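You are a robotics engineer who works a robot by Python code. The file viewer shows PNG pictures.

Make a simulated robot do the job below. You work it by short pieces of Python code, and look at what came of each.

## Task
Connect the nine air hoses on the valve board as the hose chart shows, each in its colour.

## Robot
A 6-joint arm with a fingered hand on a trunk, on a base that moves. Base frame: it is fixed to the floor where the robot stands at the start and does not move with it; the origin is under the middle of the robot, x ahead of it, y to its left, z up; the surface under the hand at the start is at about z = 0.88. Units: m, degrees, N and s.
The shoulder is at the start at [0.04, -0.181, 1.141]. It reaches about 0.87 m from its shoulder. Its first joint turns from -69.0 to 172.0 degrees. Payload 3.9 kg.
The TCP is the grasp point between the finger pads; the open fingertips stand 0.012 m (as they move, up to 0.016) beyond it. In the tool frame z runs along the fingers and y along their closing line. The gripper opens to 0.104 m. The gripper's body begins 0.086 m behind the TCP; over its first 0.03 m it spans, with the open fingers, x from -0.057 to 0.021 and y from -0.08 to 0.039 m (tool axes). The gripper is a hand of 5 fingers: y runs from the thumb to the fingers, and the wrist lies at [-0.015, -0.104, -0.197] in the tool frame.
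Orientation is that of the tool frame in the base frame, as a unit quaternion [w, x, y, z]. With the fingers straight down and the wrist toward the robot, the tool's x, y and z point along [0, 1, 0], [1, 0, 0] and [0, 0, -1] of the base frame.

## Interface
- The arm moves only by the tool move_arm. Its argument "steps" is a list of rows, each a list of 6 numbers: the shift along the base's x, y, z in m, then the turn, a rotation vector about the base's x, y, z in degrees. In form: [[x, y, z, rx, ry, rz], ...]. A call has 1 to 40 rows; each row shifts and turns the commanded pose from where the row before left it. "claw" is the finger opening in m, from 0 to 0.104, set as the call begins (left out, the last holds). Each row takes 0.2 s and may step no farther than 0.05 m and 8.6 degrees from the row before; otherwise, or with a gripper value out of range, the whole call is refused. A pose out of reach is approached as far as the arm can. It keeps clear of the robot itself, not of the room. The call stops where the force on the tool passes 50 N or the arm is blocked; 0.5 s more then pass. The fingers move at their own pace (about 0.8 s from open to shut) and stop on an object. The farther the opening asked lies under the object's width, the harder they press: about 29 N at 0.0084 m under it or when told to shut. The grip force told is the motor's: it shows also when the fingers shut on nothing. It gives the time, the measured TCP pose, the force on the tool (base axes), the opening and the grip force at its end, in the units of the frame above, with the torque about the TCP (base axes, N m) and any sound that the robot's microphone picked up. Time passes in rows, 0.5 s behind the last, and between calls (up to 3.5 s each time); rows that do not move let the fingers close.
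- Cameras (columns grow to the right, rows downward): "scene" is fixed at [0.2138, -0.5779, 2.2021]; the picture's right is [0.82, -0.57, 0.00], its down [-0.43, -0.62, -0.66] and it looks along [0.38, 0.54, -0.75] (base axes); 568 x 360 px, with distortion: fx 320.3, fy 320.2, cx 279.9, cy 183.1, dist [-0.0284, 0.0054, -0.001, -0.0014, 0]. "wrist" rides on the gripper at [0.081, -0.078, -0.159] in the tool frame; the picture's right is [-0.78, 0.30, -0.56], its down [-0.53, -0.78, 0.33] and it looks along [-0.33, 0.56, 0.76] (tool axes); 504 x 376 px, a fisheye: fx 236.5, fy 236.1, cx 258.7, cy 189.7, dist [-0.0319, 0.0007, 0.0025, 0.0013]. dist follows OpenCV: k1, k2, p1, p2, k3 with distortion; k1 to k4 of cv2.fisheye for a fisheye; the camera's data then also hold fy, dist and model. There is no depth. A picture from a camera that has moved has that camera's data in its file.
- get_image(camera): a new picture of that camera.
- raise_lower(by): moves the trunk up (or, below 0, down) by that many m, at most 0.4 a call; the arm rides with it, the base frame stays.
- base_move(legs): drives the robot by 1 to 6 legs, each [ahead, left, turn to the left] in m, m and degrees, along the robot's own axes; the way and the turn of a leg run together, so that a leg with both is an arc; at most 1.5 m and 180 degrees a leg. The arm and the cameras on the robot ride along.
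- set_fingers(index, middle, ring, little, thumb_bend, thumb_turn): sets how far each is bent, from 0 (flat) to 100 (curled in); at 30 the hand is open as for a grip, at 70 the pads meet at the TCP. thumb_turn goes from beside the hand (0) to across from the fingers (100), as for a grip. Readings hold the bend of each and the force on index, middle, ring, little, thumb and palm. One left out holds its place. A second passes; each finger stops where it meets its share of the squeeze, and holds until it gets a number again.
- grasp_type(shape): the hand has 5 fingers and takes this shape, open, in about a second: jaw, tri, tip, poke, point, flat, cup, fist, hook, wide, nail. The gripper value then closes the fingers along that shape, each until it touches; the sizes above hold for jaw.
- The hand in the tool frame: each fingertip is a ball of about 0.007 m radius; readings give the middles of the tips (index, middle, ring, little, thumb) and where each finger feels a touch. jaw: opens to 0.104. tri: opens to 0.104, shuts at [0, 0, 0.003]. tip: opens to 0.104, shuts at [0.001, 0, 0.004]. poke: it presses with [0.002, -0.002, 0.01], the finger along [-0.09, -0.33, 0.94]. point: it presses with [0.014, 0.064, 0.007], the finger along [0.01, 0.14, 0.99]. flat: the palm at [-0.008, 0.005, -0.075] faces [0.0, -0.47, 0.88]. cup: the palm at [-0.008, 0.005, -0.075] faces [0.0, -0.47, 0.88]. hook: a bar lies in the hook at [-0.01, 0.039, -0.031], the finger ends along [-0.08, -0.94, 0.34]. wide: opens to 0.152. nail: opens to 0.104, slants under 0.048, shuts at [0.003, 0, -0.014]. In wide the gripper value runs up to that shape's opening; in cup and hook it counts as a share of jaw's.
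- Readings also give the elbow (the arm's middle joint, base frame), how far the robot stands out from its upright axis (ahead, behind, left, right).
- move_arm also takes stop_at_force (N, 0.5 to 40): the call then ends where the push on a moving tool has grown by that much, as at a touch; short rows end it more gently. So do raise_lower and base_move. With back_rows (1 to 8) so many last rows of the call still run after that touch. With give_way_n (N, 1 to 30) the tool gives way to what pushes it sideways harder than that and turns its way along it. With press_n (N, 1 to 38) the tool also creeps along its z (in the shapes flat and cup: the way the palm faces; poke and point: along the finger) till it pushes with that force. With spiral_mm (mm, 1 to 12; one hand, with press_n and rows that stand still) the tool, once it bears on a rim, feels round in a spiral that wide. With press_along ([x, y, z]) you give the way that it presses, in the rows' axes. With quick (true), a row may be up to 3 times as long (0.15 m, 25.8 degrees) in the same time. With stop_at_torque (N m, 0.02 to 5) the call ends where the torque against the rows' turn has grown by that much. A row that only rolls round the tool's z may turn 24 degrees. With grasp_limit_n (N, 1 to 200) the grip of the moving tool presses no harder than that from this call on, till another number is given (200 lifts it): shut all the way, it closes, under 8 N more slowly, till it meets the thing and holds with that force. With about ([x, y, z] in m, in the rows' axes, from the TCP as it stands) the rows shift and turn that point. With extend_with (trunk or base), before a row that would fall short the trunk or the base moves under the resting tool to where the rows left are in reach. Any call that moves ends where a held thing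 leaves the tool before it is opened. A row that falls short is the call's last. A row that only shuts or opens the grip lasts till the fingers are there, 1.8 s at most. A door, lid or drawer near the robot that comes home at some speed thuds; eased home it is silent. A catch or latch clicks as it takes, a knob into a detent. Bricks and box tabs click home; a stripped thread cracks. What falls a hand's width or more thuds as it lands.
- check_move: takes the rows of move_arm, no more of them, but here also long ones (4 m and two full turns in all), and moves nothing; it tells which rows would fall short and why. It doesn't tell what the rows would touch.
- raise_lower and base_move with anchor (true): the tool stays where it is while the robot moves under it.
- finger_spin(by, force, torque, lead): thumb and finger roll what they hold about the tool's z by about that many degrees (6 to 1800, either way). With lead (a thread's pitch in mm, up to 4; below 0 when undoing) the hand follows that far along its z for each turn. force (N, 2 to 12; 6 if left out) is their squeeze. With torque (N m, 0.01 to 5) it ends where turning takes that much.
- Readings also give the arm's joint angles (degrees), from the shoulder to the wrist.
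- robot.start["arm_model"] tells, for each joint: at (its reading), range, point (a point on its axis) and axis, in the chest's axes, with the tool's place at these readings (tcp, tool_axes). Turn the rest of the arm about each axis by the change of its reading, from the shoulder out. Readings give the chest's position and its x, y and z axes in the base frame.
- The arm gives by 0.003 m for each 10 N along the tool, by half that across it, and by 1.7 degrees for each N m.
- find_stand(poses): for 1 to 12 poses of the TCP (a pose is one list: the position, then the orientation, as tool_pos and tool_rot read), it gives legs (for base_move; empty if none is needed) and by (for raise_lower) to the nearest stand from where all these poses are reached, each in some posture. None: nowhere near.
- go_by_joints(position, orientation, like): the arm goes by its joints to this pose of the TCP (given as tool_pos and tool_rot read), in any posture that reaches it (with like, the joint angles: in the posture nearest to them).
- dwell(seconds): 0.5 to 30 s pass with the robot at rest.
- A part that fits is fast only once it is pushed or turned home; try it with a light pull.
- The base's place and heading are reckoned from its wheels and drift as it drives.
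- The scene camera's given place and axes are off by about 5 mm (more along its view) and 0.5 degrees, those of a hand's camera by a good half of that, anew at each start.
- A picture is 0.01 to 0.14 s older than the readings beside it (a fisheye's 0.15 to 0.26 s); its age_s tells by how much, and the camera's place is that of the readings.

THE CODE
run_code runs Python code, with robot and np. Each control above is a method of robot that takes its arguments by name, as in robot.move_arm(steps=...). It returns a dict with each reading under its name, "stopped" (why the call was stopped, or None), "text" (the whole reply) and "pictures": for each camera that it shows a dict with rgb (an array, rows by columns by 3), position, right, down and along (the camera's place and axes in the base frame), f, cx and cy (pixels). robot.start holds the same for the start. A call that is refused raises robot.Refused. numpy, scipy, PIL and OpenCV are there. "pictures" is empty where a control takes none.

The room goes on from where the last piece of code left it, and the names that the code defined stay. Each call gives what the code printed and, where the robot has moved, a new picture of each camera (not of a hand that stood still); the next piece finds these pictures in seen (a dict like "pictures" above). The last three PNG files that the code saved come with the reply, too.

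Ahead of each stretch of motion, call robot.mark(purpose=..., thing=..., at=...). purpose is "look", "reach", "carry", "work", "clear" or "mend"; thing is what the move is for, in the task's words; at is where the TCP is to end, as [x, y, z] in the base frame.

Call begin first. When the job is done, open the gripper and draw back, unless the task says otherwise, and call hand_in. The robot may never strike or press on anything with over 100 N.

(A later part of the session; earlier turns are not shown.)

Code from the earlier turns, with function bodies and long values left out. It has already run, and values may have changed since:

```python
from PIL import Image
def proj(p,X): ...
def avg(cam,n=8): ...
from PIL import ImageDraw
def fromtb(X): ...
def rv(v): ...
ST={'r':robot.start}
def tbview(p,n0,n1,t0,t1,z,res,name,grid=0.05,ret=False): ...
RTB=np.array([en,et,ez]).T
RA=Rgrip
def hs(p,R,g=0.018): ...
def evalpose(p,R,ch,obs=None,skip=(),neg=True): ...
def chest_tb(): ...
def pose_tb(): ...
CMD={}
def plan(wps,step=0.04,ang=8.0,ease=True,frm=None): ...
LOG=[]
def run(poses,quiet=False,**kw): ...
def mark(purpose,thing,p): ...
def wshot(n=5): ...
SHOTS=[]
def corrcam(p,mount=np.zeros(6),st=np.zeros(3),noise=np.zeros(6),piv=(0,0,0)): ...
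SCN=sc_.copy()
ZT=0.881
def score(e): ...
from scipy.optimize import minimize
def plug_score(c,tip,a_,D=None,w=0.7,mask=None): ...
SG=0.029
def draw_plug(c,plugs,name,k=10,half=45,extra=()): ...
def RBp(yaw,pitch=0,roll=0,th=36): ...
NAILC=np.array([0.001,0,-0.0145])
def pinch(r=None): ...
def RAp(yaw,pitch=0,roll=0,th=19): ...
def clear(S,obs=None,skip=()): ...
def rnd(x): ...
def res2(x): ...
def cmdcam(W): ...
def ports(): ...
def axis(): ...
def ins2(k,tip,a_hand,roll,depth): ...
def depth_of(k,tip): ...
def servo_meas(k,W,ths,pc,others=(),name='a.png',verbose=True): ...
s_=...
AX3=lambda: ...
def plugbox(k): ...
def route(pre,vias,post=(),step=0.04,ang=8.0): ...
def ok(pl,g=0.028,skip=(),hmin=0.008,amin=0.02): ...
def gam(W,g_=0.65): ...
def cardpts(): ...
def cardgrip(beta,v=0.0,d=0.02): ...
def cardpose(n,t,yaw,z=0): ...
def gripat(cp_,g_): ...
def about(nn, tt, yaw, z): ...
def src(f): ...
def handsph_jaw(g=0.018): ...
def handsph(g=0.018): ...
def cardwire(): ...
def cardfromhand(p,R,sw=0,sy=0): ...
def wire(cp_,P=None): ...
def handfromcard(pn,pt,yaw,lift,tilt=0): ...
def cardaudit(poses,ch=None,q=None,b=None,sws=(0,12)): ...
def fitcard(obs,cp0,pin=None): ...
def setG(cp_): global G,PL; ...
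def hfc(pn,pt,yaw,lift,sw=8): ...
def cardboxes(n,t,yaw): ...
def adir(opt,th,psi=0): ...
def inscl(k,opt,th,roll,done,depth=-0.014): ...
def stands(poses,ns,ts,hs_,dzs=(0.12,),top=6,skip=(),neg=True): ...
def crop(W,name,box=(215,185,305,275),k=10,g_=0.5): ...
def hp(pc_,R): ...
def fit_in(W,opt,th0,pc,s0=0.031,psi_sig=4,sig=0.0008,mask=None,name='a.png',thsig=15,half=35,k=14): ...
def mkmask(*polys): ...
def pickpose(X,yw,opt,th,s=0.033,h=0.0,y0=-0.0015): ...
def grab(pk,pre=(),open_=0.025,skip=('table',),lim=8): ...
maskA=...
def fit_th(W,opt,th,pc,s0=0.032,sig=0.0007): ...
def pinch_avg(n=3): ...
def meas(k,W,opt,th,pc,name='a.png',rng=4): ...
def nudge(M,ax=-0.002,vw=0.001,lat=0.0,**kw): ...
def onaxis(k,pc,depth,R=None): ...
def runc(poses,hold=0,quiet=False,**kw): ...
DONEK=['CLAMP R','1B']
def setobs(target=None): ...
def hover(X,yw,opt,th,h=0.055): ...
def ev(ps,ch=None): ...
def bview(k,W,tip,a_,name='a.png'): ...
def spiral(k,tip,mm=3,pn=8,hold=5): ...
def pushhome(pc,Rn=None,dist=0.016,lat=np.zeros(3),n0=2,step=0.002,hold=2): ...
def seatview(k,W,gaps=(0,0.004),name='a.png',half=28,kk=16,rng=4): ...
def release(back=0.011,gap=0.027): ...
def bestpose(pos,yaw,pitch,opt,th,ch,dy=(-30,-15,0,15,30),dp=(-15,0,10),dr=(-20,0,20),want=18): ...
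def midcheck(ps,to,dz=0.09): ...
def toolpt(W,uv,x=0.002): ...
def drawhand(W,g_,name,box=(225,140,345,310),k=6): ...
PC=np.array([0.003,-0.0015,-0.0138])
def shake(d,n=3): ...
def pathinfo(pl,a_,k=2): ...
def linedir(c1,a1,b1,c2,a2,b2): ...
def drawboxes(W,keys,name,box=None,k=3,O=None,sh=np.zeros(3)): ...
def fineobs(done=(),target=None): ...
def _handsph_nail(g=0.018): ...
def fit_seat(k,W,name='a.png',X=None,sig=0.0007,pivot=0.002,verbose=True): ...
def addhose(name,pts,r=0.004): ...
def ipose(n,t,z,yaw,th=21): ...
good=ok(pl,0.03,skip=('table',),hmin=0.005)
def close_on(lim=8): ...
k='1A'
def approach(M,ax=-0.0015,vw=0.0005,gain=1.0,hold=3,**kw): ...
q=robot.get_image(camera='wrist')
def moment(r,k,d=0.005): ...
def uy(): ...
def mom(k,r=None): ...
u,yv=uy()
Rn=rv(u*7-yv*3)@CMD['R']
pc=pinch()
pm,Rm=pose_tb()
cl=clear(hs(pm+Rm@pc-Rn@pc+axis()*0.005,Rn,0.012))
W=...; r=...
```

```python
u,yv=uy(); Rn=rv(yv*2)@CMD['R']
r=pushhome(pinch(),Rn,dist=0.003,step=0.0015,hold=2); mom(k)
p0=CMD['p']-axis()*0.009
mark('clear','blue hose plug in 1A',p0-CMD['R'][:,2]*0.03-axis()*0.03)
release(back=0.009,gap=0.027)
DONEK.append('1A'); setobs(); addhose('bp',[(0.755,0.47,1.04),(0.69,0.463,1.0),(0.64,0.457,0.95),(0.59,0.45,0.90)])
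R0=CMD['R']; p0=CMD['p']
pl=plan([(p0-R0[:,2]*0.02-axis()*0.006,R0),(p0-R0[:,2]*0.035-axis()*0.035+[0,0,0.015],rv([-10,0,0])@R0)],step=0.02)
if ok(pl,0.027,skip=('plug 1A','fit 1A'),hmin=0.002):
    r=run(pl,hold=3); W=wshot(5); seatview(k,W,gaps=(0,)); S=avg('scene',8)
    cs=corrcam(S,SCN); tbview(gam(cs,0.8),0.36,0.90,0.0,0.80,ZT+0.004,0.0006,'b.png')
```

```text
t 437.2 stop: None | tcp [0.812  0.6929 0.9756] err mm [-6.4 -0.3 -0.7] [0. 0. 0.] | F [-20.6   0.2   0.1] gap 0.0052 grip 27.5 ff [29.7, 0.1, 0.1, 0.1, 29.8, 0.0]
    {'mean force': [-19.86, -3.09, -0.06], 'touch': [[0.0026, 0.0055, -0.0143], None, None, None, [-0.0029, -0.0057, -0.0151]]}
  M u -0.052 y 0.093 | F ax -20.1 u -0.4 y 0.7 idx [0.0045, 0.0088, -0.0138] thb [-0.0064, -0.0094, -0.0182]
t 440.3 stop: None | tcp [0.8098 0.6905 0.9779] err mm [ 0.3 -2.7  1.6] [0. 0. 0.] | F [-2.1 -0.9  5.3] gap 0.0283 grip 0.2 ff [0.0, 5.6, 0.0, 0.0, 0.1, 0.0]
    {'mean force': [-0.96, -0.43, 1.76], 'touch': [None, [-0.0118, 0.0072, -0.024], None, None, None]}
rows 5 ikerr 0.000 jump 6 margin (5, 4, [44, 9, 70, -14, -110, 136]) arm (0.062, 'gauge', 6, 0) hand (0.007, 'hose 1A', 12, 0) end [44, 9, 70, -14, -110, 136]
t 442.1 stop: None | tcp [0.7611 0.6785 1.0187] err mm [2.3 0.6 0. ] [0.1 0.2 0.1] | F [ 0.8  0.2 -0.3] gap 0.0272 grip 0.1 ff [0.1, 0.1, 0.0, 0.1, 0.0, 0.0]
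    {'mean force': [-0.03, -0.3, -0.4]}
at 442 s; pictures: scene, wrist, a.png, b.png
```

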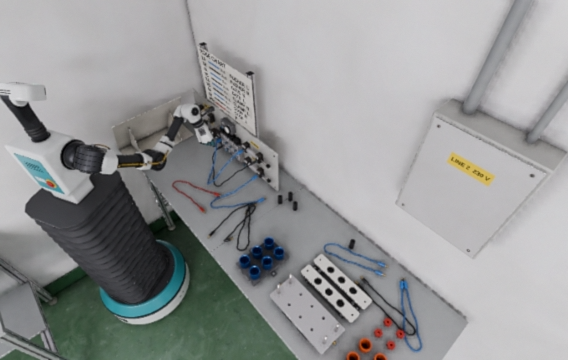

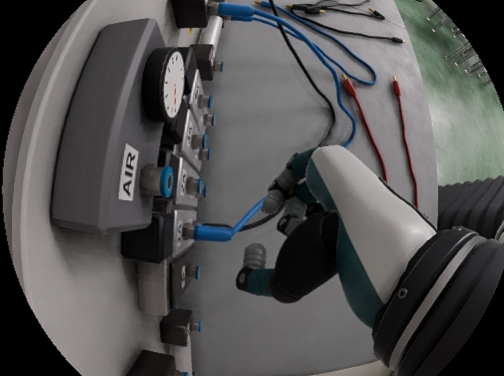

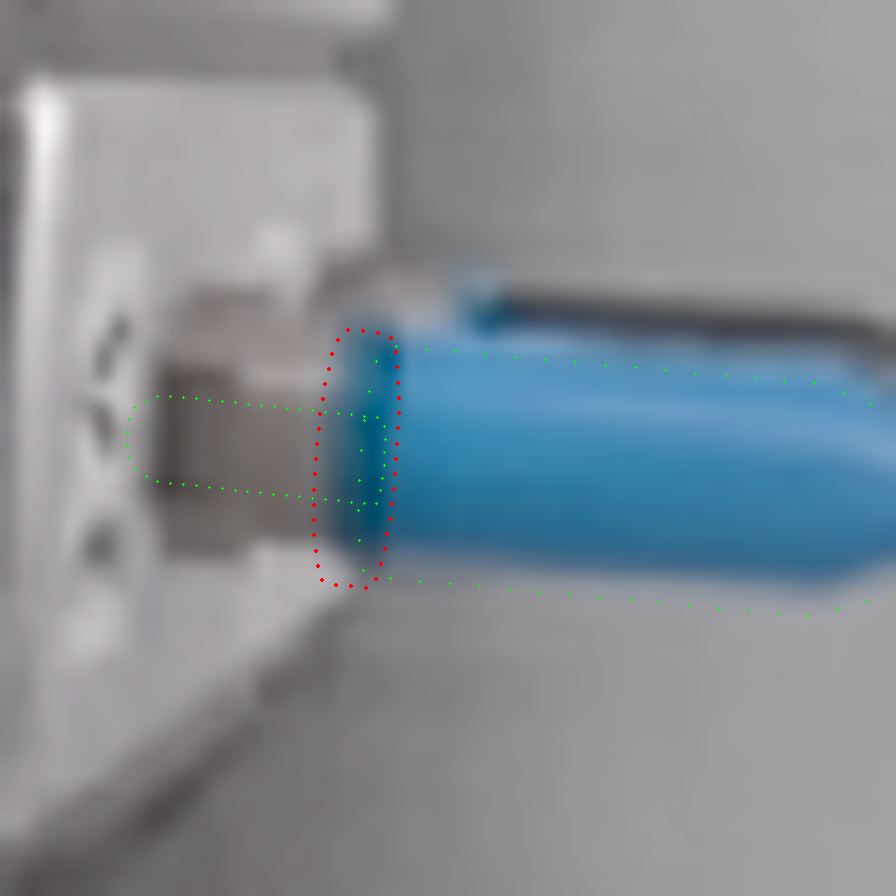

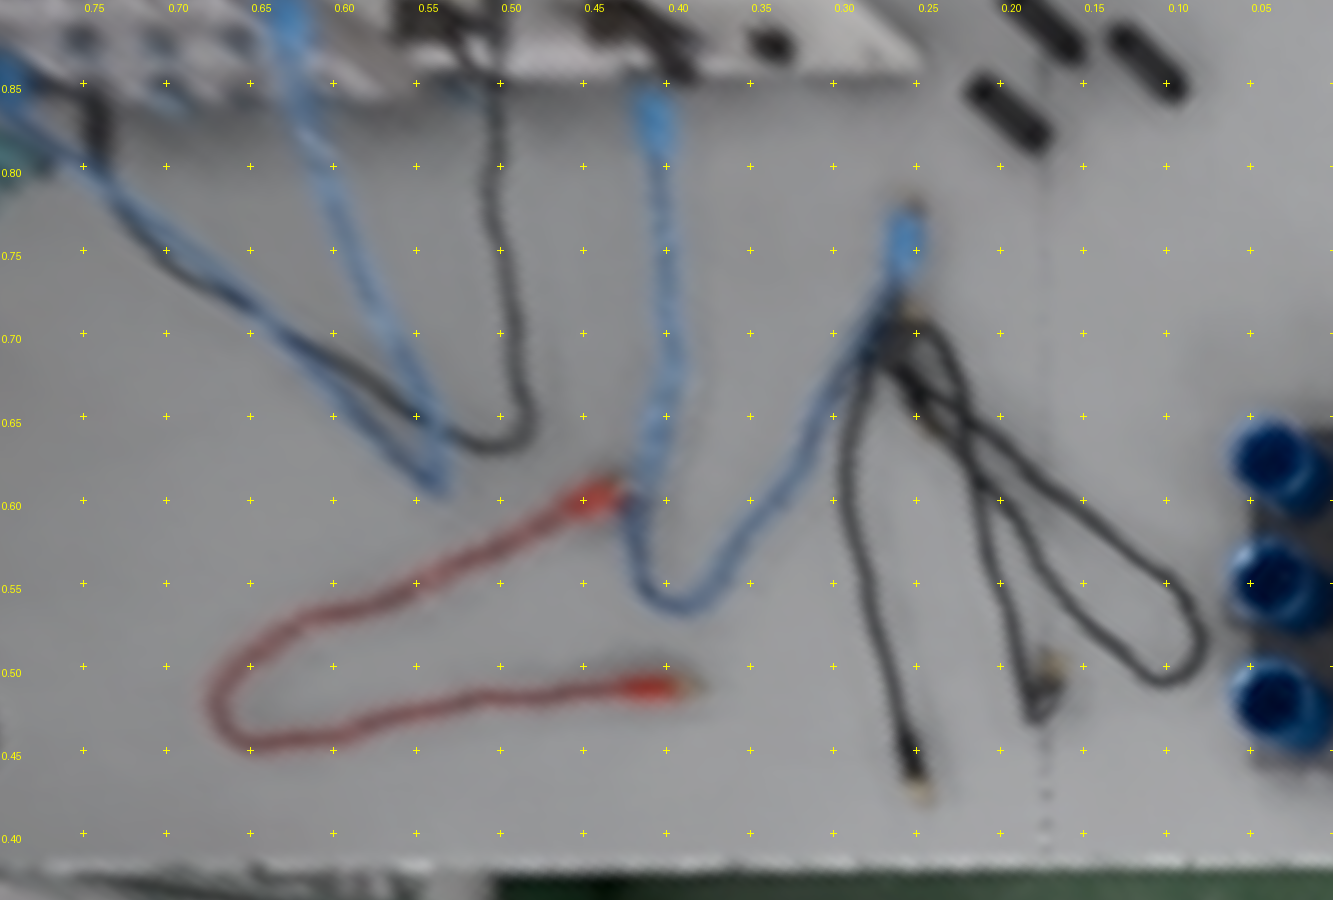

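```python
TOUCH={'PUSHER L':(0.60,0.535),'PUSHER R':(0.64,0.49),'1A':(0.61,0.54),'1B':(0.66,0.57),'CLAMP R':(0.66,0.40)}
def softpts():
    out={}
    for k_,T in TOUCH.items():
        X_=ports()[k_]-axis()*0.033; T=np.array([T[0],T[1],T[2] if len(T)>2 else ZT+0.003]); s=np.linspace(0,1,25)[:,None]
        P=X_+(T-X_)*s; P[:,2]=T[2]+(X_[2]-T[2])*(1-s[:,0])**1.15; out[k_]=P
    return out
def soft(pl,g=0.02,plug=None):
    SP=softpts(); res={}
    for i,(p,R) in enumerate(pl):
        S_=hs(p,R,g)
        if plug is not None: S_=np.r_[S_,[np.r_[p+R@(PC+plug*s),0.007] for s in (-0.015,0,0.015,0.03)]]
        for k_,P in SP.items():
            d=np.linalg.norm(S_[:,None,:3]-P[None],axis=2)-S_[:,3:4]-0.003; j=np.unravel_index(d.argmin(),d.shape)
            if k_ not in res or d.min()<res[k_][0]: res[k_]=(round(float(d.min()),3),i,int(j[0]))
    print('soft',{k_:v for k_,v in res.items() if v[0]<0.03}); return min(v[0] for v in res.values())
setobs()
def drawsoft(c,name,k=2):
    I=Image.fromarray(c['rgb']).resize((c['rgb'].shape[1]*k,c['rgb'].shape[0]*k),Image.BICUBIC); d=ImageDraw.Draw(I)
    for P in softpts().values():
        for u,v in proj(c,fromtb(P)): u=(u+.5)*k;v=(v+.5)*k; d.ellipse([u-1.5,v-1.5,u+1.5,v+1.5],fill='yellow')
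    I.save(name)
drawsoft(cmdcam(W),'a.png')
cand=[(i,w_['r']['time_s']) for i,w_ in enumerate(SHOTS)][-24:]; print(cand)
Wb=[w_ for w_ in SHOTS if abs(w_['r']['time_s']-382.5)<0.2][-1]; cb=cmdcam(Wb)
tbview(gam(cb,0.6),0.62,0.80,0.17,0.35,ZT+0.007,0.0002,'b.png',grid=0.02)
```

```text
[(91, 336.2), (92, 352.1), (93, 371.5), (94, 373.1), (95, 382.5), (96, 382.5), (97, 384.4), (98, 387.0), (99, 388.3), (100, 389.2), (101, 397.8), (102, 405.5), (103, 411.0), (104, 414.5), (105, 416.0), (106, 422.8), (107, 423.9), (108, 429.0), (109, 431.7), (110, 432.8), (111, 434.1), (112, 435.0), (113, 436.3), (114, 442.1)]
at 442 s; pictures: a.png, b.png
```

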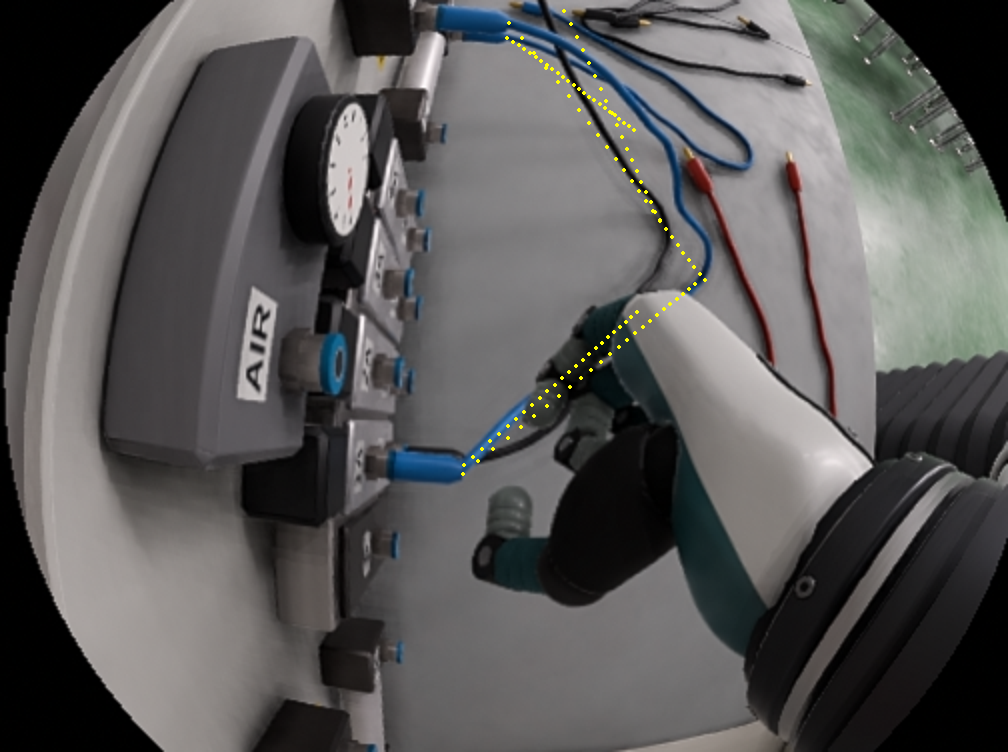

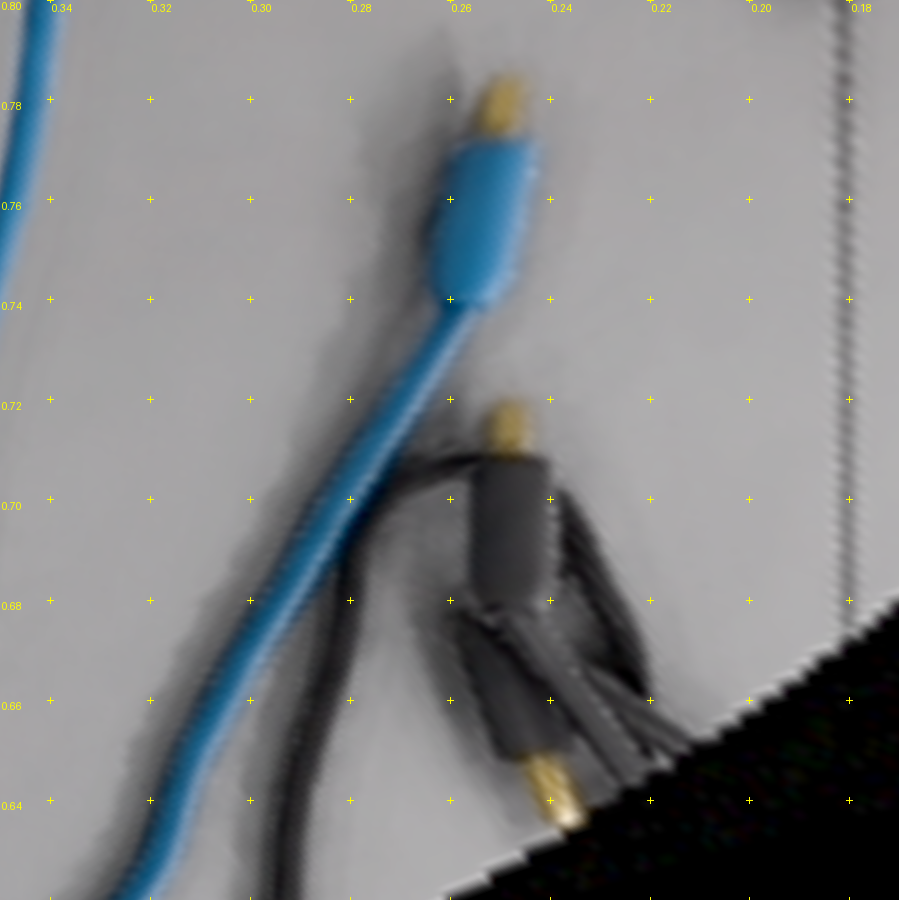

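```python
TOUCH['PUSHER L']=(0.60,0.53); 
X=np.array([0.691,0.249,ZT+0.011]); yw=0
pk=pickpose(X,yw,'A',20); hv=hover(X,yw,'A',20)
ev([pk,hv]); print([(roll,rnd(inscl('2B','A',19,roll,DONEK,depth=-0.018))) for roll in (40,50,55,60,65)])
ev([ins2('2B',NAILC,adir('A',19),roll,-0.02) for roll in (50,55,60)])
pl=plan([hp([0.70,0.62,1.07],RA(8,19,15)),hp([0.675,0.45,1.085],RA(8,19,5)),hp([0.675,0.29,1.02],RA(3,20,0)),hv]); print(ok(pl,0.027,skip=('hose 1A',))); soft(pl,0.027)
```

```text
45 ([-5, 52, 70, 11, -70, 124], (0.093, 'hose PUSHER R', 6)) (0.004, 'table', 0)
38 ([-18, 66, 84, 25, -74, 134], (0.116, 'hose PUSHER R', 6)) (0.059, 'table', 0)
[(40, (-0.022, 'gauge', 20)), (50, (0.001, 'reg', 20)), (55, (0.014, 'fit 2A', 5)), (60, (0.011, 'sol', 20)), (65, (0.006, 'sol', 20))]
31 ([35, 24, 65, 26, -84, 122], (0.052, 'gauge', 6)) (0.002, 'reg', 20)
33 ([34, 26, 65, 33, -82, 122], (0.039, 'hose PUSHER L', 6)) (0.012, 'fit 2B', 4)
22 ([33, 28, 65, 39, -80, 122], (0.022, 'hose PUSHER L', 6)) (0.012, 'sol', 20)
rows 16 ikerr 0.072 jump 22 margin (-5, 6, [20, 34, 107, 1, -120, 109]) arm (0.099, 'hose PUSHER R', 6, 15) hand (0.054, 'plug 1A', 0, 0) end [-56, 99, 88, 45, -52, 165]
NOT OK ['would fall short: row 3, 4, 5, 6, 7 (row 3: joint 5 at its end (1 is at the shoulder); short by 0.019 m and 5.0 degrees; another posture of the arm reaches the last pose; with extend_with the robot looks for a place from which the rows are in reach)']
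False
soft {}
at 442 s; pictures: scene, wrist
```

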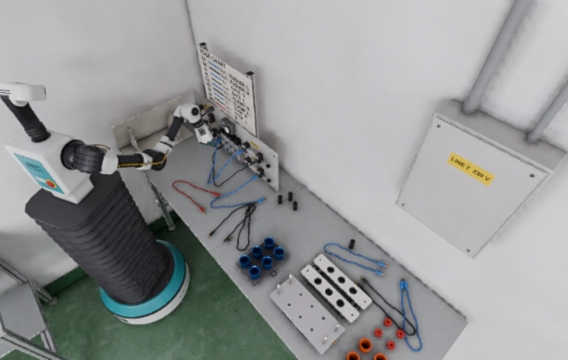

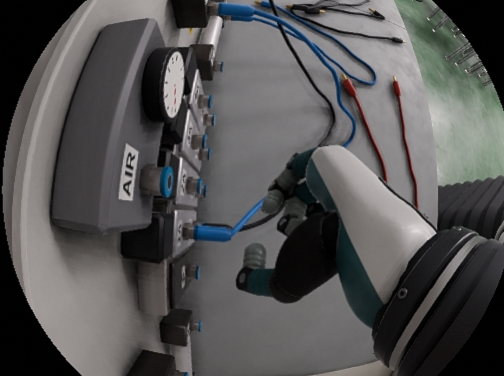

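```python
via=hp([0.675,0.45,1.075],RA(20,32,10)); ev([via])
hv2=(hv[0]+[-0.01,0,0.035],hv[1])
pl=route([],[via,hv2],[hv]); good=ok(pl,0.027,skip=('hose 1A',)); s_=soft(pl,0.027); pathinfo(pl,adir('A',19))
if good and s_>0.01:
    mark('reach','black hose plug for 2B',hv[0]); r=run(pl,hold=3)
    W=wshot(6); c=cmdcam(W); tbview(gam(c,0.6),0.62,0.80,0.17,0.35,ZT+0.009,0.0002,'b.png',grid=0.02)
```

```text
-99 None (0.077, 'hose PUSHER L', 0)
Traceback (most recent call last):
  File "code236", line 3, in <module>
    pl=route([],[via,hv2],[hv]); good=ok(pl,0.027,skip=('hose 1A',)); s_=soft(pl,0.027); pathinfo(pl,adir('A',19))
  File "code90", line 8, in route
    c=iks(p,R,ch); assert c,'no ik'
                          ^
AssertionError: no ik
at 442 s; pictures: none, as the robot has not moved
```

```python
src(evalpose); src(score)
ch=chest_tb()
pl=route([],[hv2],[hv]); ok(pl,0.027,skip=('hose 1A',)); soft(pl,0.027); pathinfo(pl,adir('A',19))
for pos in ([0.68,0.45,1.07],[0.66,0.45,1.05],[0.70,0.45,1.09]):
    b=bestpose(pos,5,0,'A',19,ch,dy=(-15,0,15,30),dp=(-15,-8,0,10),dr=(-20,0,20,35)); print(pos,b[:3])
```

```text
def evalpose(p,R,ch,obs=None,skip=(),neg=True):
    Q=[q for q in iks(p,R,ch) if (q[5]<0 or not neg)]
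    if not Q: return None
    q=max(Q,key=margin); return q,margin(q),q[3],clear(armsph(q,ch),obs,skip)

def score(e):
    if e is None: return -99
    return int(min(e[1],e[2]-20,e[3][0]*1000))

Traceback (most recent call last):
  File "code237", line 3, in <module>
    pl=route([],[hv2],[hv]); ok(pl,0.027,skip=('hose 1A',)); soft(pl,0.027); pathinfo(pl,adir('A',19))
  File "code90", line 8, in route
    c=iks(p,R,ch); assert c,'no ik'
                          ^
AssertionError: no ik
at 442 s; pictures: none, as the robot has not moved
```

```python
for pos in ([0.69,0.55,1.06],[0.68,0.45,1.07],[0.66,0.45,1.03],[0.67,0.35,1.04],[0.66,0.35,1.0],[0.67,0.27,0.99]):
    b=bestpose(pos,5,0,'A',19,ch,dy=(-15,0,15,30),dp=(-20,-10,0,10),dr=(-20,0,20,35,50)); print(pos,b[:3])
print(robot.start['arm_model'])
```

```text
[0.69, 0.55, 1.06] (11.0, 17, (20, 0, -20))
[0.68, 0.45, 1.07] (15.0, 24, (5, 0, 20))
[0.66, 0.45, 1.03] (12.0, 15, (20, 0, 0))
[0.67, 0.35, 1.04] (10.0, 16, (5, 10, -20))
[0.66, 0.35, 1.0] (12.0, 15, (5, 0, -20))
[0.67, 0.27, 0.99] (15.0, 27, (-10, 0, 0))
{'at': [44.66, 56.22, 0.0, 126.71, 62.33, -110.47, 31.88], 'range': [[-66.0, 170.0], [-23.0, 147.0], [0.0, 0.0], [2.0, 144.0], [-164.0, 164.0], [-115.0, 115.0], [-172.0, 172.0]], 'point': [[0.0383, -0.1076, 0.0013], [0.0383, -0.1773, 0.0016], [0.0771, -0.2599, -0.0373], [0.1889, -0.4528, -0.1071], [0.2435, -0.4242, -0.0265], [0.3362, -0.3736, 0.1609], [0.3741, -0.3739, 0.121]], 'axis': [[-0.0004, -1.0, 0.0035], [-0.7103, -0.0022, -0.7039], [0.0, 0.0, 0.0], [-0.5853, -0.5536, 0.5924], [0.3357, 0.4996, 0.7986], [0.3818, -0.8472, 0.3695], [0.6893, -0.0052, -0.7244]], 'slides': [False, False, False, False, False, False, False], 'tcp': [0.4626, -0.3599, -0.0232], 'tool_axes': [[0.0009, 1.0, -0.0064], [0.9934, -0.0001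, 0.1146], [0.1146, -0.0065, -0.9934]]}
at 442 s; pictures: none, as the robot has not moved
```

```python
via=hp([0.68,0.45,1.07],RAp(5,0,20,19)); via2=hp([0.675,0.285,0.995],RAp(-6,0,5,19))
ev([via,via2])
pl=route([],[via,via2,hv]); good=ok(pl,0.027,skip=('hose 1A',)); s_=soft(pl,0.027); pathinfo(pl,adir('A',19))
if good and s_>0.01:
    mark('reach','black hose plug for 2B',hv[0]); r=run(pl,hold=3)
    W=wshot(6); c=cmdcam(W); tbview(gam(c,0.6),0.62,0.80,0.17,0.35,ZT+0.009,0.0002,'b.png',grid=0.02)
```

```text
24 ([-10, 82, 113, 55, -87, 147], (0.19, 'chart', 6)) (0.072, 'hose PUSHER L', 4)
-99 None (0.082, 'hose PUSHER R', 6)
Traceback (most recent call last):
  File "code239", line 3, in <module>
    pl=route([],[via,via2,hv]); good=ok(pl,0.027,skip=('hose 1A',)); s_=soft(pl,0.027); pathinfo(pl,adir('A',19))
  File "code90", line 8, in route
    c=iks(p,R,ch); assert c,'no ik'
                          ^
AssertionError: no ik
at 442 s; pictures: none, as the robot has not moved
```

```python
pl=route([],[via,hv]); good=ok(pl,0.027,skip=('hose 1A',)); s_=soft(pl,0.027); pathinfo(pl,adir('A',19),1)
pl2=route([],[hv]); ok(pl2,0.027,skip=('hose 1A',)); soft(pl2,0.027); pathinfo(pl2,adir('A',19),1)
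```

```text
rows 17 ikerr 0.000 jump 12 margin (6, 0, [42, 12, 73, -10, -109, 136]) arm (0.116, 'hose PUSHER R', 6, 16) hand (-0.002, 'hose PUSHER L', 1, 4) end [-18, 66, 84, 25, -74, 134]
NOT OK ['every row is in reach']
soft {'PUSHER L': (0.015, 4, 1)}
[0.761 0.652 1.033] yaw -19 pitch 1 | [0.767 0.615 1.037] yaw -20 pitch 3 | [0.767 0.578 1.044] yaw -21 pitch 4 | [0.767 0.542 1.057] yaw -20 pitch 6 | [0.763 0.508 1.073] yaw -18 pitch 8 | [0.752 0.479 1.093] yaw -15 pitch 10 | [0.732 0.458 1.112] yaw -9 pitch 10 | [0.711 0.451 1.114] yaw -3 pitch 7 | [0.691 0.449 1.098] yaw 2 pitch 2 | [0.681 0.447 1.063] yaw 5 pitch -0 | [0.689 0.421 1.04 ] yaw 4 pitch 1 | [0.697 0.389 1.024] yaw 3 pitch 2 | [0.699 0.356 1.007] yaw 2 pitch 2 | [0.699 0.323 0.991] yaw 2 pitch 2 | [0.696 0.291 0.973] yaw 1 pitch 2 | [0.686 0.261 0.955] yaw 0 pitch 1 | [0.681 0.249 0.947] yaw -0 pitch 1 | [0.681 0.249 0.947] yaw -0 pitch 1 | 
rows 13 ikerr 0.000 jump 8 margin (7, 0, [42, 11, 71, -12, -108, 136]) arm (0.067, 'hose PUSHER L', 6, 6) hand (0.023, 'table', 1, 7) end [-18, 66, 84, 25, -74, 134]
soft {'PUSHER L': (-0.004, 4, 10), 'PUSHER R': (-0.007, 6, 12), 'CLAMP R': (-0.003, 7, 0)}
[0.756 0.655 1.018] yaw -18 pitch 1 | [0.754 0.622 0.996] yaw -19 pitch 1 | [0.752 0.589 0.976] yaw -19 pitch 1 | [0.747 0.554 0.958] yaw -19 pitch 2 | [0.742 0.518 0.943] yaw -19 pitch 2 | [0.734 0.481 0.931] yaw -18 pitch 3 | [0.727 0.444 0.922] yaw -17 pitch 3 | [0.718 0.406 0.916] yaw -16 pitch 4 | [0.709 0.368 0.916] yaw -14 pitch 4 | [0.699 0.33  0.917] yaw -12 pitch 4 | [0.69  0.293 0.926] yaw -8 pitch 4 | [0.683 0.26  0.94 ] yaw -3 pitch 2 | [0.681 0.249 0.947] yaw 0 pitch 1 | [0.681 0.249 0.947] yaw 0 pitch 1 |
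at 442 s; pictures: scene, wrist
```

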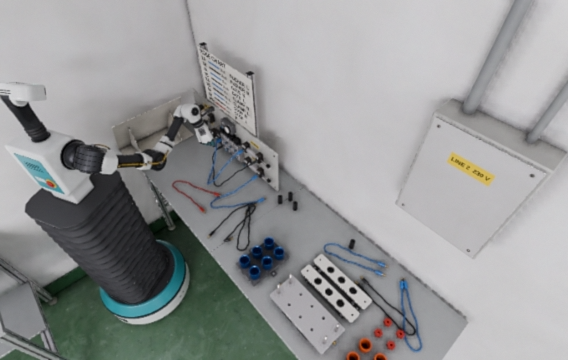

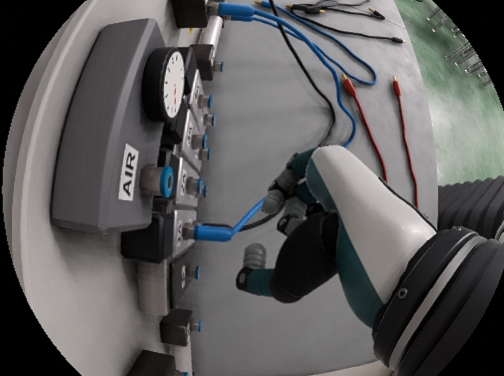

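```python
best=None
for yw_,pt,ro in [(0,0,35),(10,0,35),(10,0,20),(20,0,20),(10,-8,35),(0,8,35),(10,8,20)]:
    v0=hp([0.71,0.56,1.045],RAp(yw_,pt,ro,19)); s0=score(evalpose(*v0,ch)); print(yw_,pt,ro,s0,end=' | ')
    if best is None or s0>best[0]: best=(s0,v0)
print()
pl=route([],[best[1],via,hv]); good=ok(pl,0.027,skip=('hose 1A',)); s_=soft(pl,0.027); pathinfo(pl,adir('A',19),2)
if good and s_>0.01:
    mark('reach','black hose plug for 2B',hv[0]); r=run(pl,hold=3)
    W=wshot(6); c=cmdcam(W); tbview(gam(c,0.6),0.62,0.80,0.17,0.35,ZT+0.009,0.0002,'b.png',grid=0.02)
```

```text
0 0 35 5 | 10 0 35 9 | 10 0 20 2 | 20 0 20 5 | 10 -8 35 0 | 0 8 35 14 | 10 8 20 9 | 
rows 15 ikerr 0.000 jump 11 margin (6, 0, [39, 13, 77, -7, -109, 136]) arm (0.116, 'hose PUSHER R', 6, 14) hand (0.044, 'plug 1A', 4, 0) end [-18, 66, 84, 25, -74, 134]
soft {}
[0.755 0.655 1.031] yaw -17 pitch 2 | [0.733 0.596 1.048] yaw -7 pitch 9 | [0.701 0.532 1.043] yaw 2 pitch 6 | [0.688 0.465 1.069] yaw 4 pitch 2 | [0.69  0.418 1.042] yaw 4 pitch 1 | [0.703 0.352 1.012] yaw 2 pitch 2 | [0.697 0.288 0.977] yaw 1 pitch 2 | [0.681 0.249 0.947] yaw -0 pitch 1 | [0.681 0.249 0.947] yaw -0 pitch 1 | 
t 445.8 stop: None | tcp [0.6836 0.2486 0.9332] err mm [0.6 1.1 0.2] [ 0.1 -0.2 -0.1] | F [-0.2  0.8  0.4] gap 0.0272 grip 0.1 ff [0.0, 0.1, 0.0, 0.0, 0.0, 0.0]
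    {'mean force': [0.19, -0.11, -0.05]}
at 446 s; pictures: scene, wrist, b.png
```

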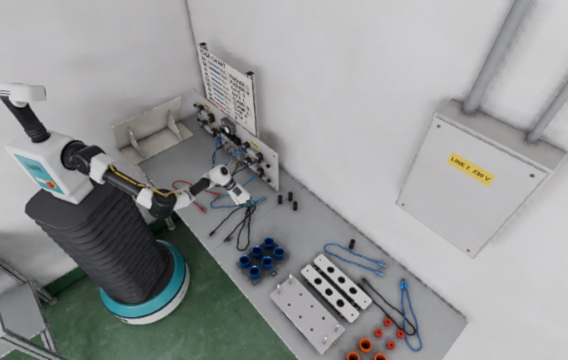

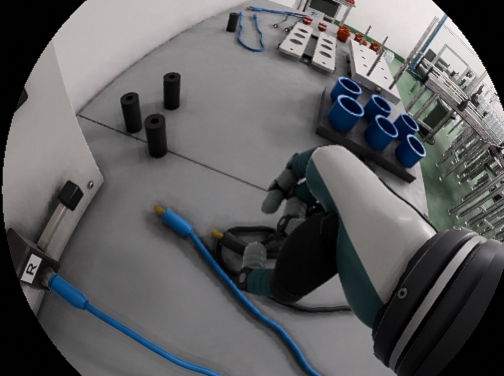

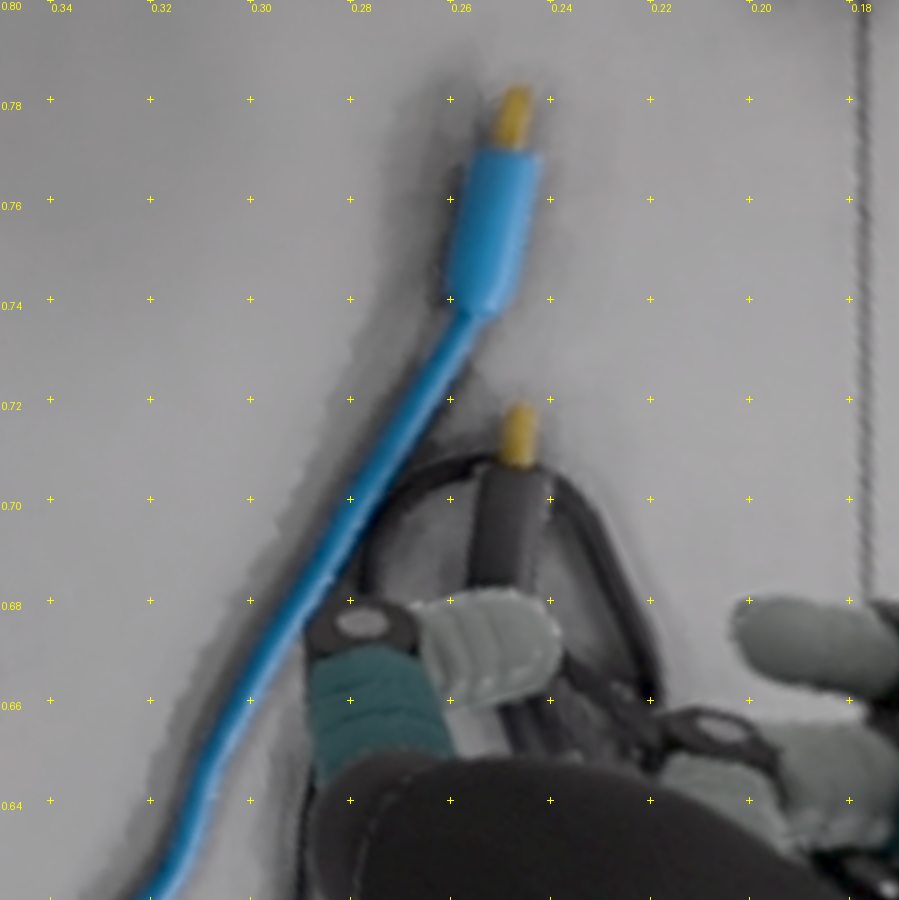

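```python
def fit_multi(cs,X,yw,pitch=0,masks=None,zsig=None):
    X=np.array(X,float)
    def mk(x):
        y_,p_=np.radians([yw+x[3]*3,pitch+x[4]*3]); a=np.array([np.cos(y_)*np.cos(p_),np.sin(y_)*np.cos(p_),np.sin(p_)]); return X+x[:3]*1e-3+a*SG,a
    f=lambda x,w:-sum(plug_score(c_,*mk(x),None,w,(masks or [None]*len(cs))[i]) for i,c_ in enumerate(cs))
    out=[]
    for z0 in (-3,0,3):
        x=np.array([0,0,z0,0,0.])
        for w in (1.5,0.7):
            s_=minimize(f,x,args=(w,),method='Nelder-Mead',options=dict(initial_simplex=x+np.vstack([np.zeros(5),np.eye(5)*w]),xatol=0.04,fatol=0.5)); x=s_.x
        out.append((s_.fun,x)); print((X+x[:3]*1e-3-[0,0,ZT]).round(4),'yaw %.1f pitch %.1f'%(yw+x[3]*3,pitch+x[4]*3),round(-s_.fun))
    x=min(out,key=lambda z:z[0])[1]; t_,a=mk(x)
    ims=[draw_plug(gam(c_,0.6),[(t_,a)],None,k=10,half=25) for c_ in cs]; J=Image.new('RGB',(500*len(ims),500))
    for i,I in enumerate(ims): J.paste(I,(500*i,0))
    J.save('a.png'); return X+x[:3]*1e-3,yw+x[3]*3,pitch+x[4]*3
cs=[c,cb,cmdcam(SHOTS[101]),cmdcam(SHOTS[102])]
print([(c_['position']@RTB).round(3) for c_ in cs])
X,yw,pt=fit_multi(cs,[0.690,0.249,ZT+0.010],-5,5,masks=[maskA,None,None,None])
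```

```text
[array([0.704, 0.325, 1.108]), array([0.661, 0.462, 1.16 ]), array([0.779, 0.616, 1.099]), array([0.701, 0.644, 1.051])]
[0.6922 0.2498 0.0115] yaw -11.5 pitch -13.2 9631
[0.6922 0.2499 0.0115] yaw -11.8 pitch -13.3 9630
[0.6922 0.2499 0.0115] yaw -11.8 pitch -13.5 9631
at 446 s; pictures: a.png
```

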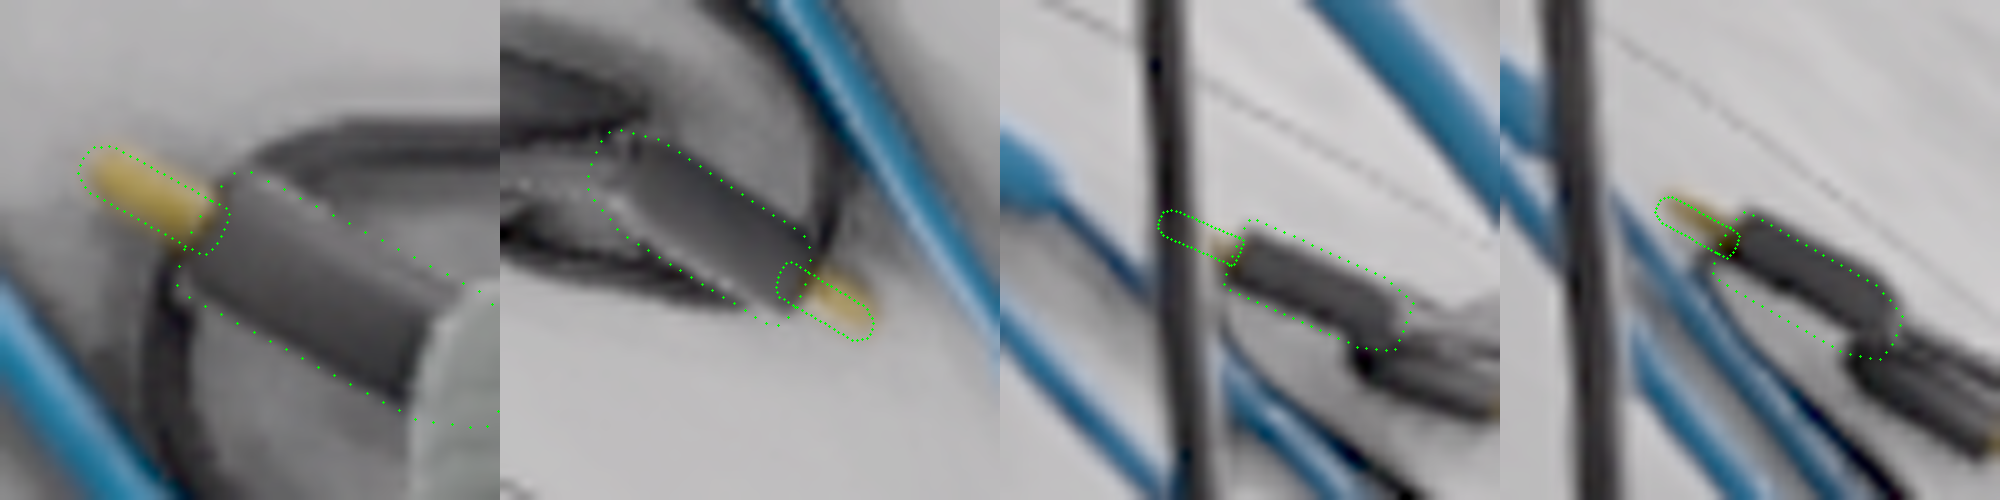

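```python
def dir3(yw,pt): y_,p_=np.radians([yw,pt]); return np.array([np.cos(y_)*np.cos(p_),np.sin(y_)*np.cos(p_),np.sin(p_)])
def pick3(X,yw,pt,opt,th=20,s=0.033,y0=-0.0015,roll=0):
    R=(RBp if opt=='B' else RAp)(yw,pt,roll,th); return np.array(X)+dir3(yw,pt)*(SG-s)-R@(NAILC+[0,y0,0]),R
X=X+[0,0,0.001]; pk=pick3(X,yw,pt+1,'A',20); ev([pk])
pl=plan([(pk[0]+[0,0,0.022],pk[1]),pk],step=0.018,ang=6)
if ok(pl,0.024,skip=('table',)):
    mark('reach','black hose plug for 2B',pk[0]); r=run(pl,hold=3,claw=0.023)
    W2=wshot(5); c2=cmdcam(W2); X2,yw2,pt2=fit_multi([c2,c,cb,cs[2]],X,yw,pt,masks=[maskA,maskA,None,None])
    print([(CMD['p']+CMD['R']@np.array(f)-[0,0,ZT]).round(4) for f in (r['fingertips'][0],r['fingertips'][4])])
```

```text
30 ([18, 45, 52, 5, -84, 112], (0.048, 'hose PUSHER R', 7)) (0.006, 'table', 0)
rows 6 ikerr 0.000 jump 9 margin (27, 3, [16, 47, 56, 8, -88, 112]) arm (0.048, 'hose PUSHER R', 7, 5) hand (0.02, 'plug PUSHER R', 20, 5) end [18, 45, 52, 5, -84, 112]
t 447.7 stop: None | tcp [0.6913 0.2485 0.8803] err mm [ 2.4 -0.4  0.5] [-0.   0.3 -0.1] | F [-0.4  0.  -0.1] gap 0.0249 grip 0.1 ff [0.1, 0.1, 0.1, 0.0, 0.1, 0.0]
    {'mean force': [-0.44, -0.18, -0.08]}
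[0.6912 0.2505 0.0107] yaw -10.5 pitch -9.8 11278
[0.6915 0.2508 0.0123] yaw -12.2 pitch -16.3 11412
[0.6916 0.2507 0.0111] yaw -13.2 pitch -14.4 11449
[array([0.6865, 0.2298, 0.013 ]), array([0.6945, 0.268 , 0.0141])]
at 448 s; pictures: scene, wrist, a.png
```

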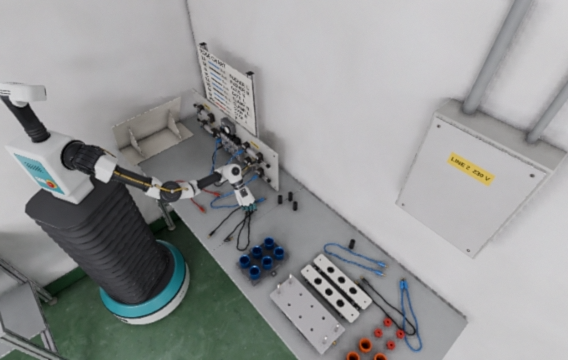

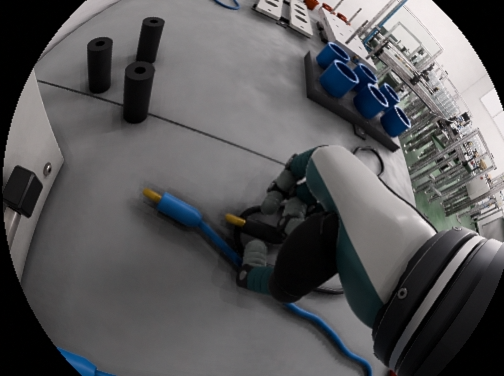

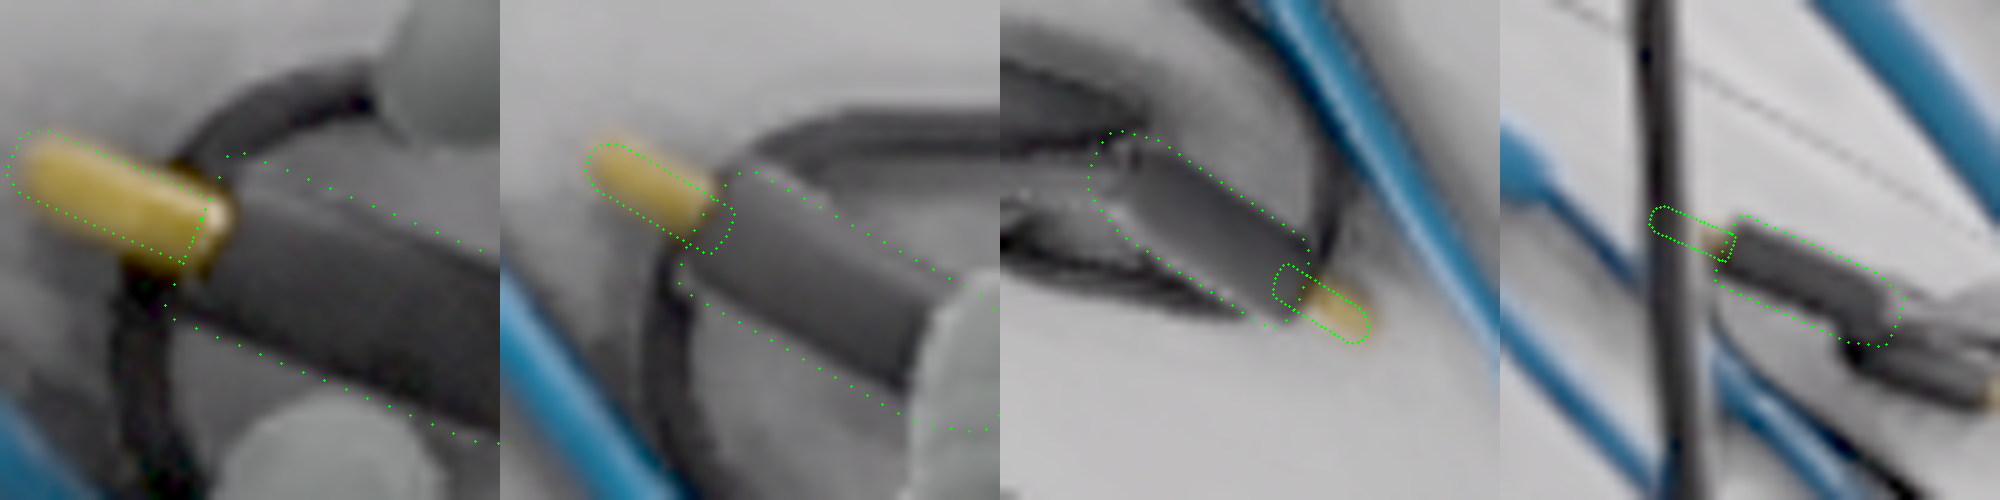

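```python
r=run([(CMD['p']+[-0.001,0.001,-0.001],CMD['R'])],hold=1,quiet=True)
r=run([],hold=4,claw=0,grasp_limit_n=8)
k='2B'; setobs(k)
a0=adir('A',20); tip0=PC+a0*0.033; e=ins2(k,tip0,a0,55,-0.010)
if 0.004<r['finger_gap']<0.011:
    mark('carry','black hose plug to port 2B',e[0])
    r=run(plan([hp(CMD['p']+CMD['R']@PC+[0,0,0.03],RAp(-8,-6,0,20))],step=0.01),hold=3,claw=0,grasp_limit_n=16)
    W=wshot(5); pc=pinch(); tip,a_=fit_in(W,'A',20,pc,s0=0.033,mask=maskA,thsig=5)
    soft([e],0.012,a0); soft([ins2(k,tip0,a0,55,0.015)],0.012,a0)
```

```text
t 450.4 stop: None | tcp [0.6894 0.2496 0.8782] err mm [ 0.5 -0.1 -0.6] [-0.   0.2 -0.1] | F [-0.4 -0.5  0.7] gap 0.009 grip 7.5 ff [6.3, 0.0, 0.1, 0.0, 6.1, 0.1]
    {'mean force': [0.02, -0.07, 0.21], 'touch': [[0.0043, 0.0054, -0.0152], None, None, None, [0.0013, -0.0084, -0.0133]]}
t 452.3 stop: None | tcp [0.6908 0.2477 0.9089] err mm [-0.  -1.7  0.3] [ 0.   0.2 -0.1] | F [-1.3 -0.5 -0.3] gap 0.0074 grip 15.8 ff [13.7, 0.0, 0.0, 0.0, 13.5, 0.0]
    {'mean force': [-0.42, 0.29, -0.06], 'touch': [[0.0059, 0.0061, -0.0152], None, None, None, [0.0023, -0.0071, -0.0142]]}
  th 25.8 psi -6.4 off 0.3 0.1 s 29.4 tip [30.3 -3.7 -1.7] score 5923
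  th 25.8 psi -6.4 off 0.1 -0.0 s 29.5 tip [30.4 -3.8 -1.9] score 5921
  th 25.8 psi -6.4 off -0.2 -0.1 s 29.5 tip [30.6 -3.9 -2.1] score 5914
soft {'1A': (-0.005, 0, 13), '1B': (0.011, 0, 9)}
soft {'1A': (0.011, 0, 13), '1B': (0.018, 0, 10)}
at 452 s; pictures: scene, wrist, a.png
```

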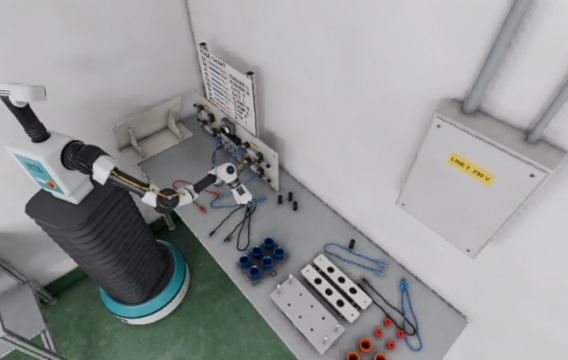

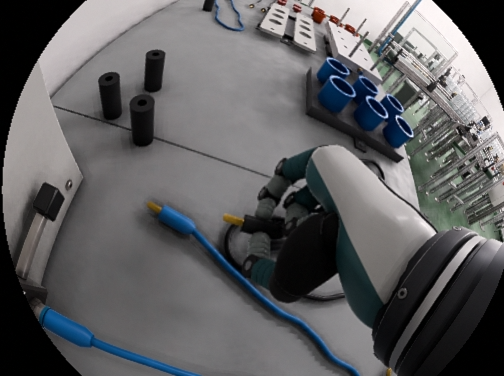

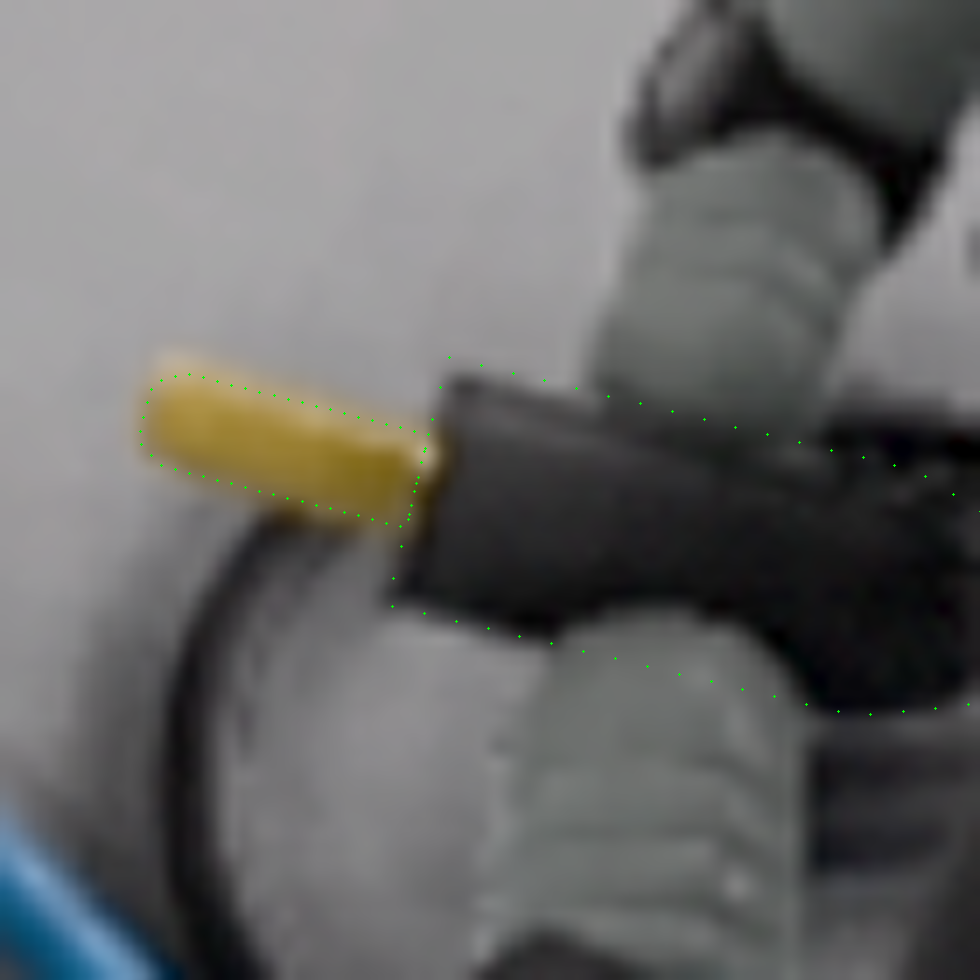

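```python
a0=adir('A',22,-5); tip0=pc+a0*0.0295; e=ins2(k,tip0,a0,56,-0.007); ev([e])
v1=hp([0.725,0.575,1.02],RAp(0,4,42,19)); v2=(e[0]+[-0.006,-0.012,0.03],e[1]); ev([v1,v2])
pl=route([hp([0.683,0.255,0.955],RAp(-4,-2,0,20))],[via,v1,v2],[e],step=0.035); good=ok(pl,0.012,hmin=0.004); s_=soft(pl,0.012,a0); pathinfo(pl,a0,2)
```

```text
31 ([30, 27, 72, 35, -84, 131], (0.043, 'hose PUSHER L', 6)) (0.017, 'plug 1A', 5)
17 ([18, 39, 99, 33, -98, 135], (0.146, 'hose PUSHER L', 6)) (0.044, 'hose PUSHER L', 3)
26 ([29, 30, 78, 38, -88, 134], (0.063, 'hose PUSHER L', 6)) (0.029, 'plug 1A', 5)
rows 17 ikerr 0.000 jump 8 margin (17, 8, [4, 66, 110, 45, -98, 140]) arm (0.043, 'hose PUSHER L', 6, 16) hand (0.018, 'plug 1A', 5, 16) end [30, 27, 72, 35, -84, 131]
soft {'PUSHER L': (0.022, 11, 2), 'PUSHER R': (0.027, 5, 24), '1A': (-0.006, 16, 13), '1B': (0.01, 16, 9)}
[0.685 0.252 0.943] yaw -1 pitch -6 | [0.695 0.297 0.987] yaw 3 pitch -2 | [0.695 0.356 1.018] yaw 6 pitch -2 | [0.683 0.417 1.044] yaw 9 pitch -2 | [0.693 0.465 1.073] yaw 10 pitch 2 | [0.711 0.521 1.041] yaw 7 pitch 5 | [0.728 0.581 1.018] yaw 5 pitch 5 | [0.761 0.626 0.979] yaw 2 pitch 1 | [0.775 0.644 0.938] yaw 0 pitch 0 | [0.775 0.644 0.938] yaw 0 pitch 0 |
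at 452 s; pictures: scene, wrist
```

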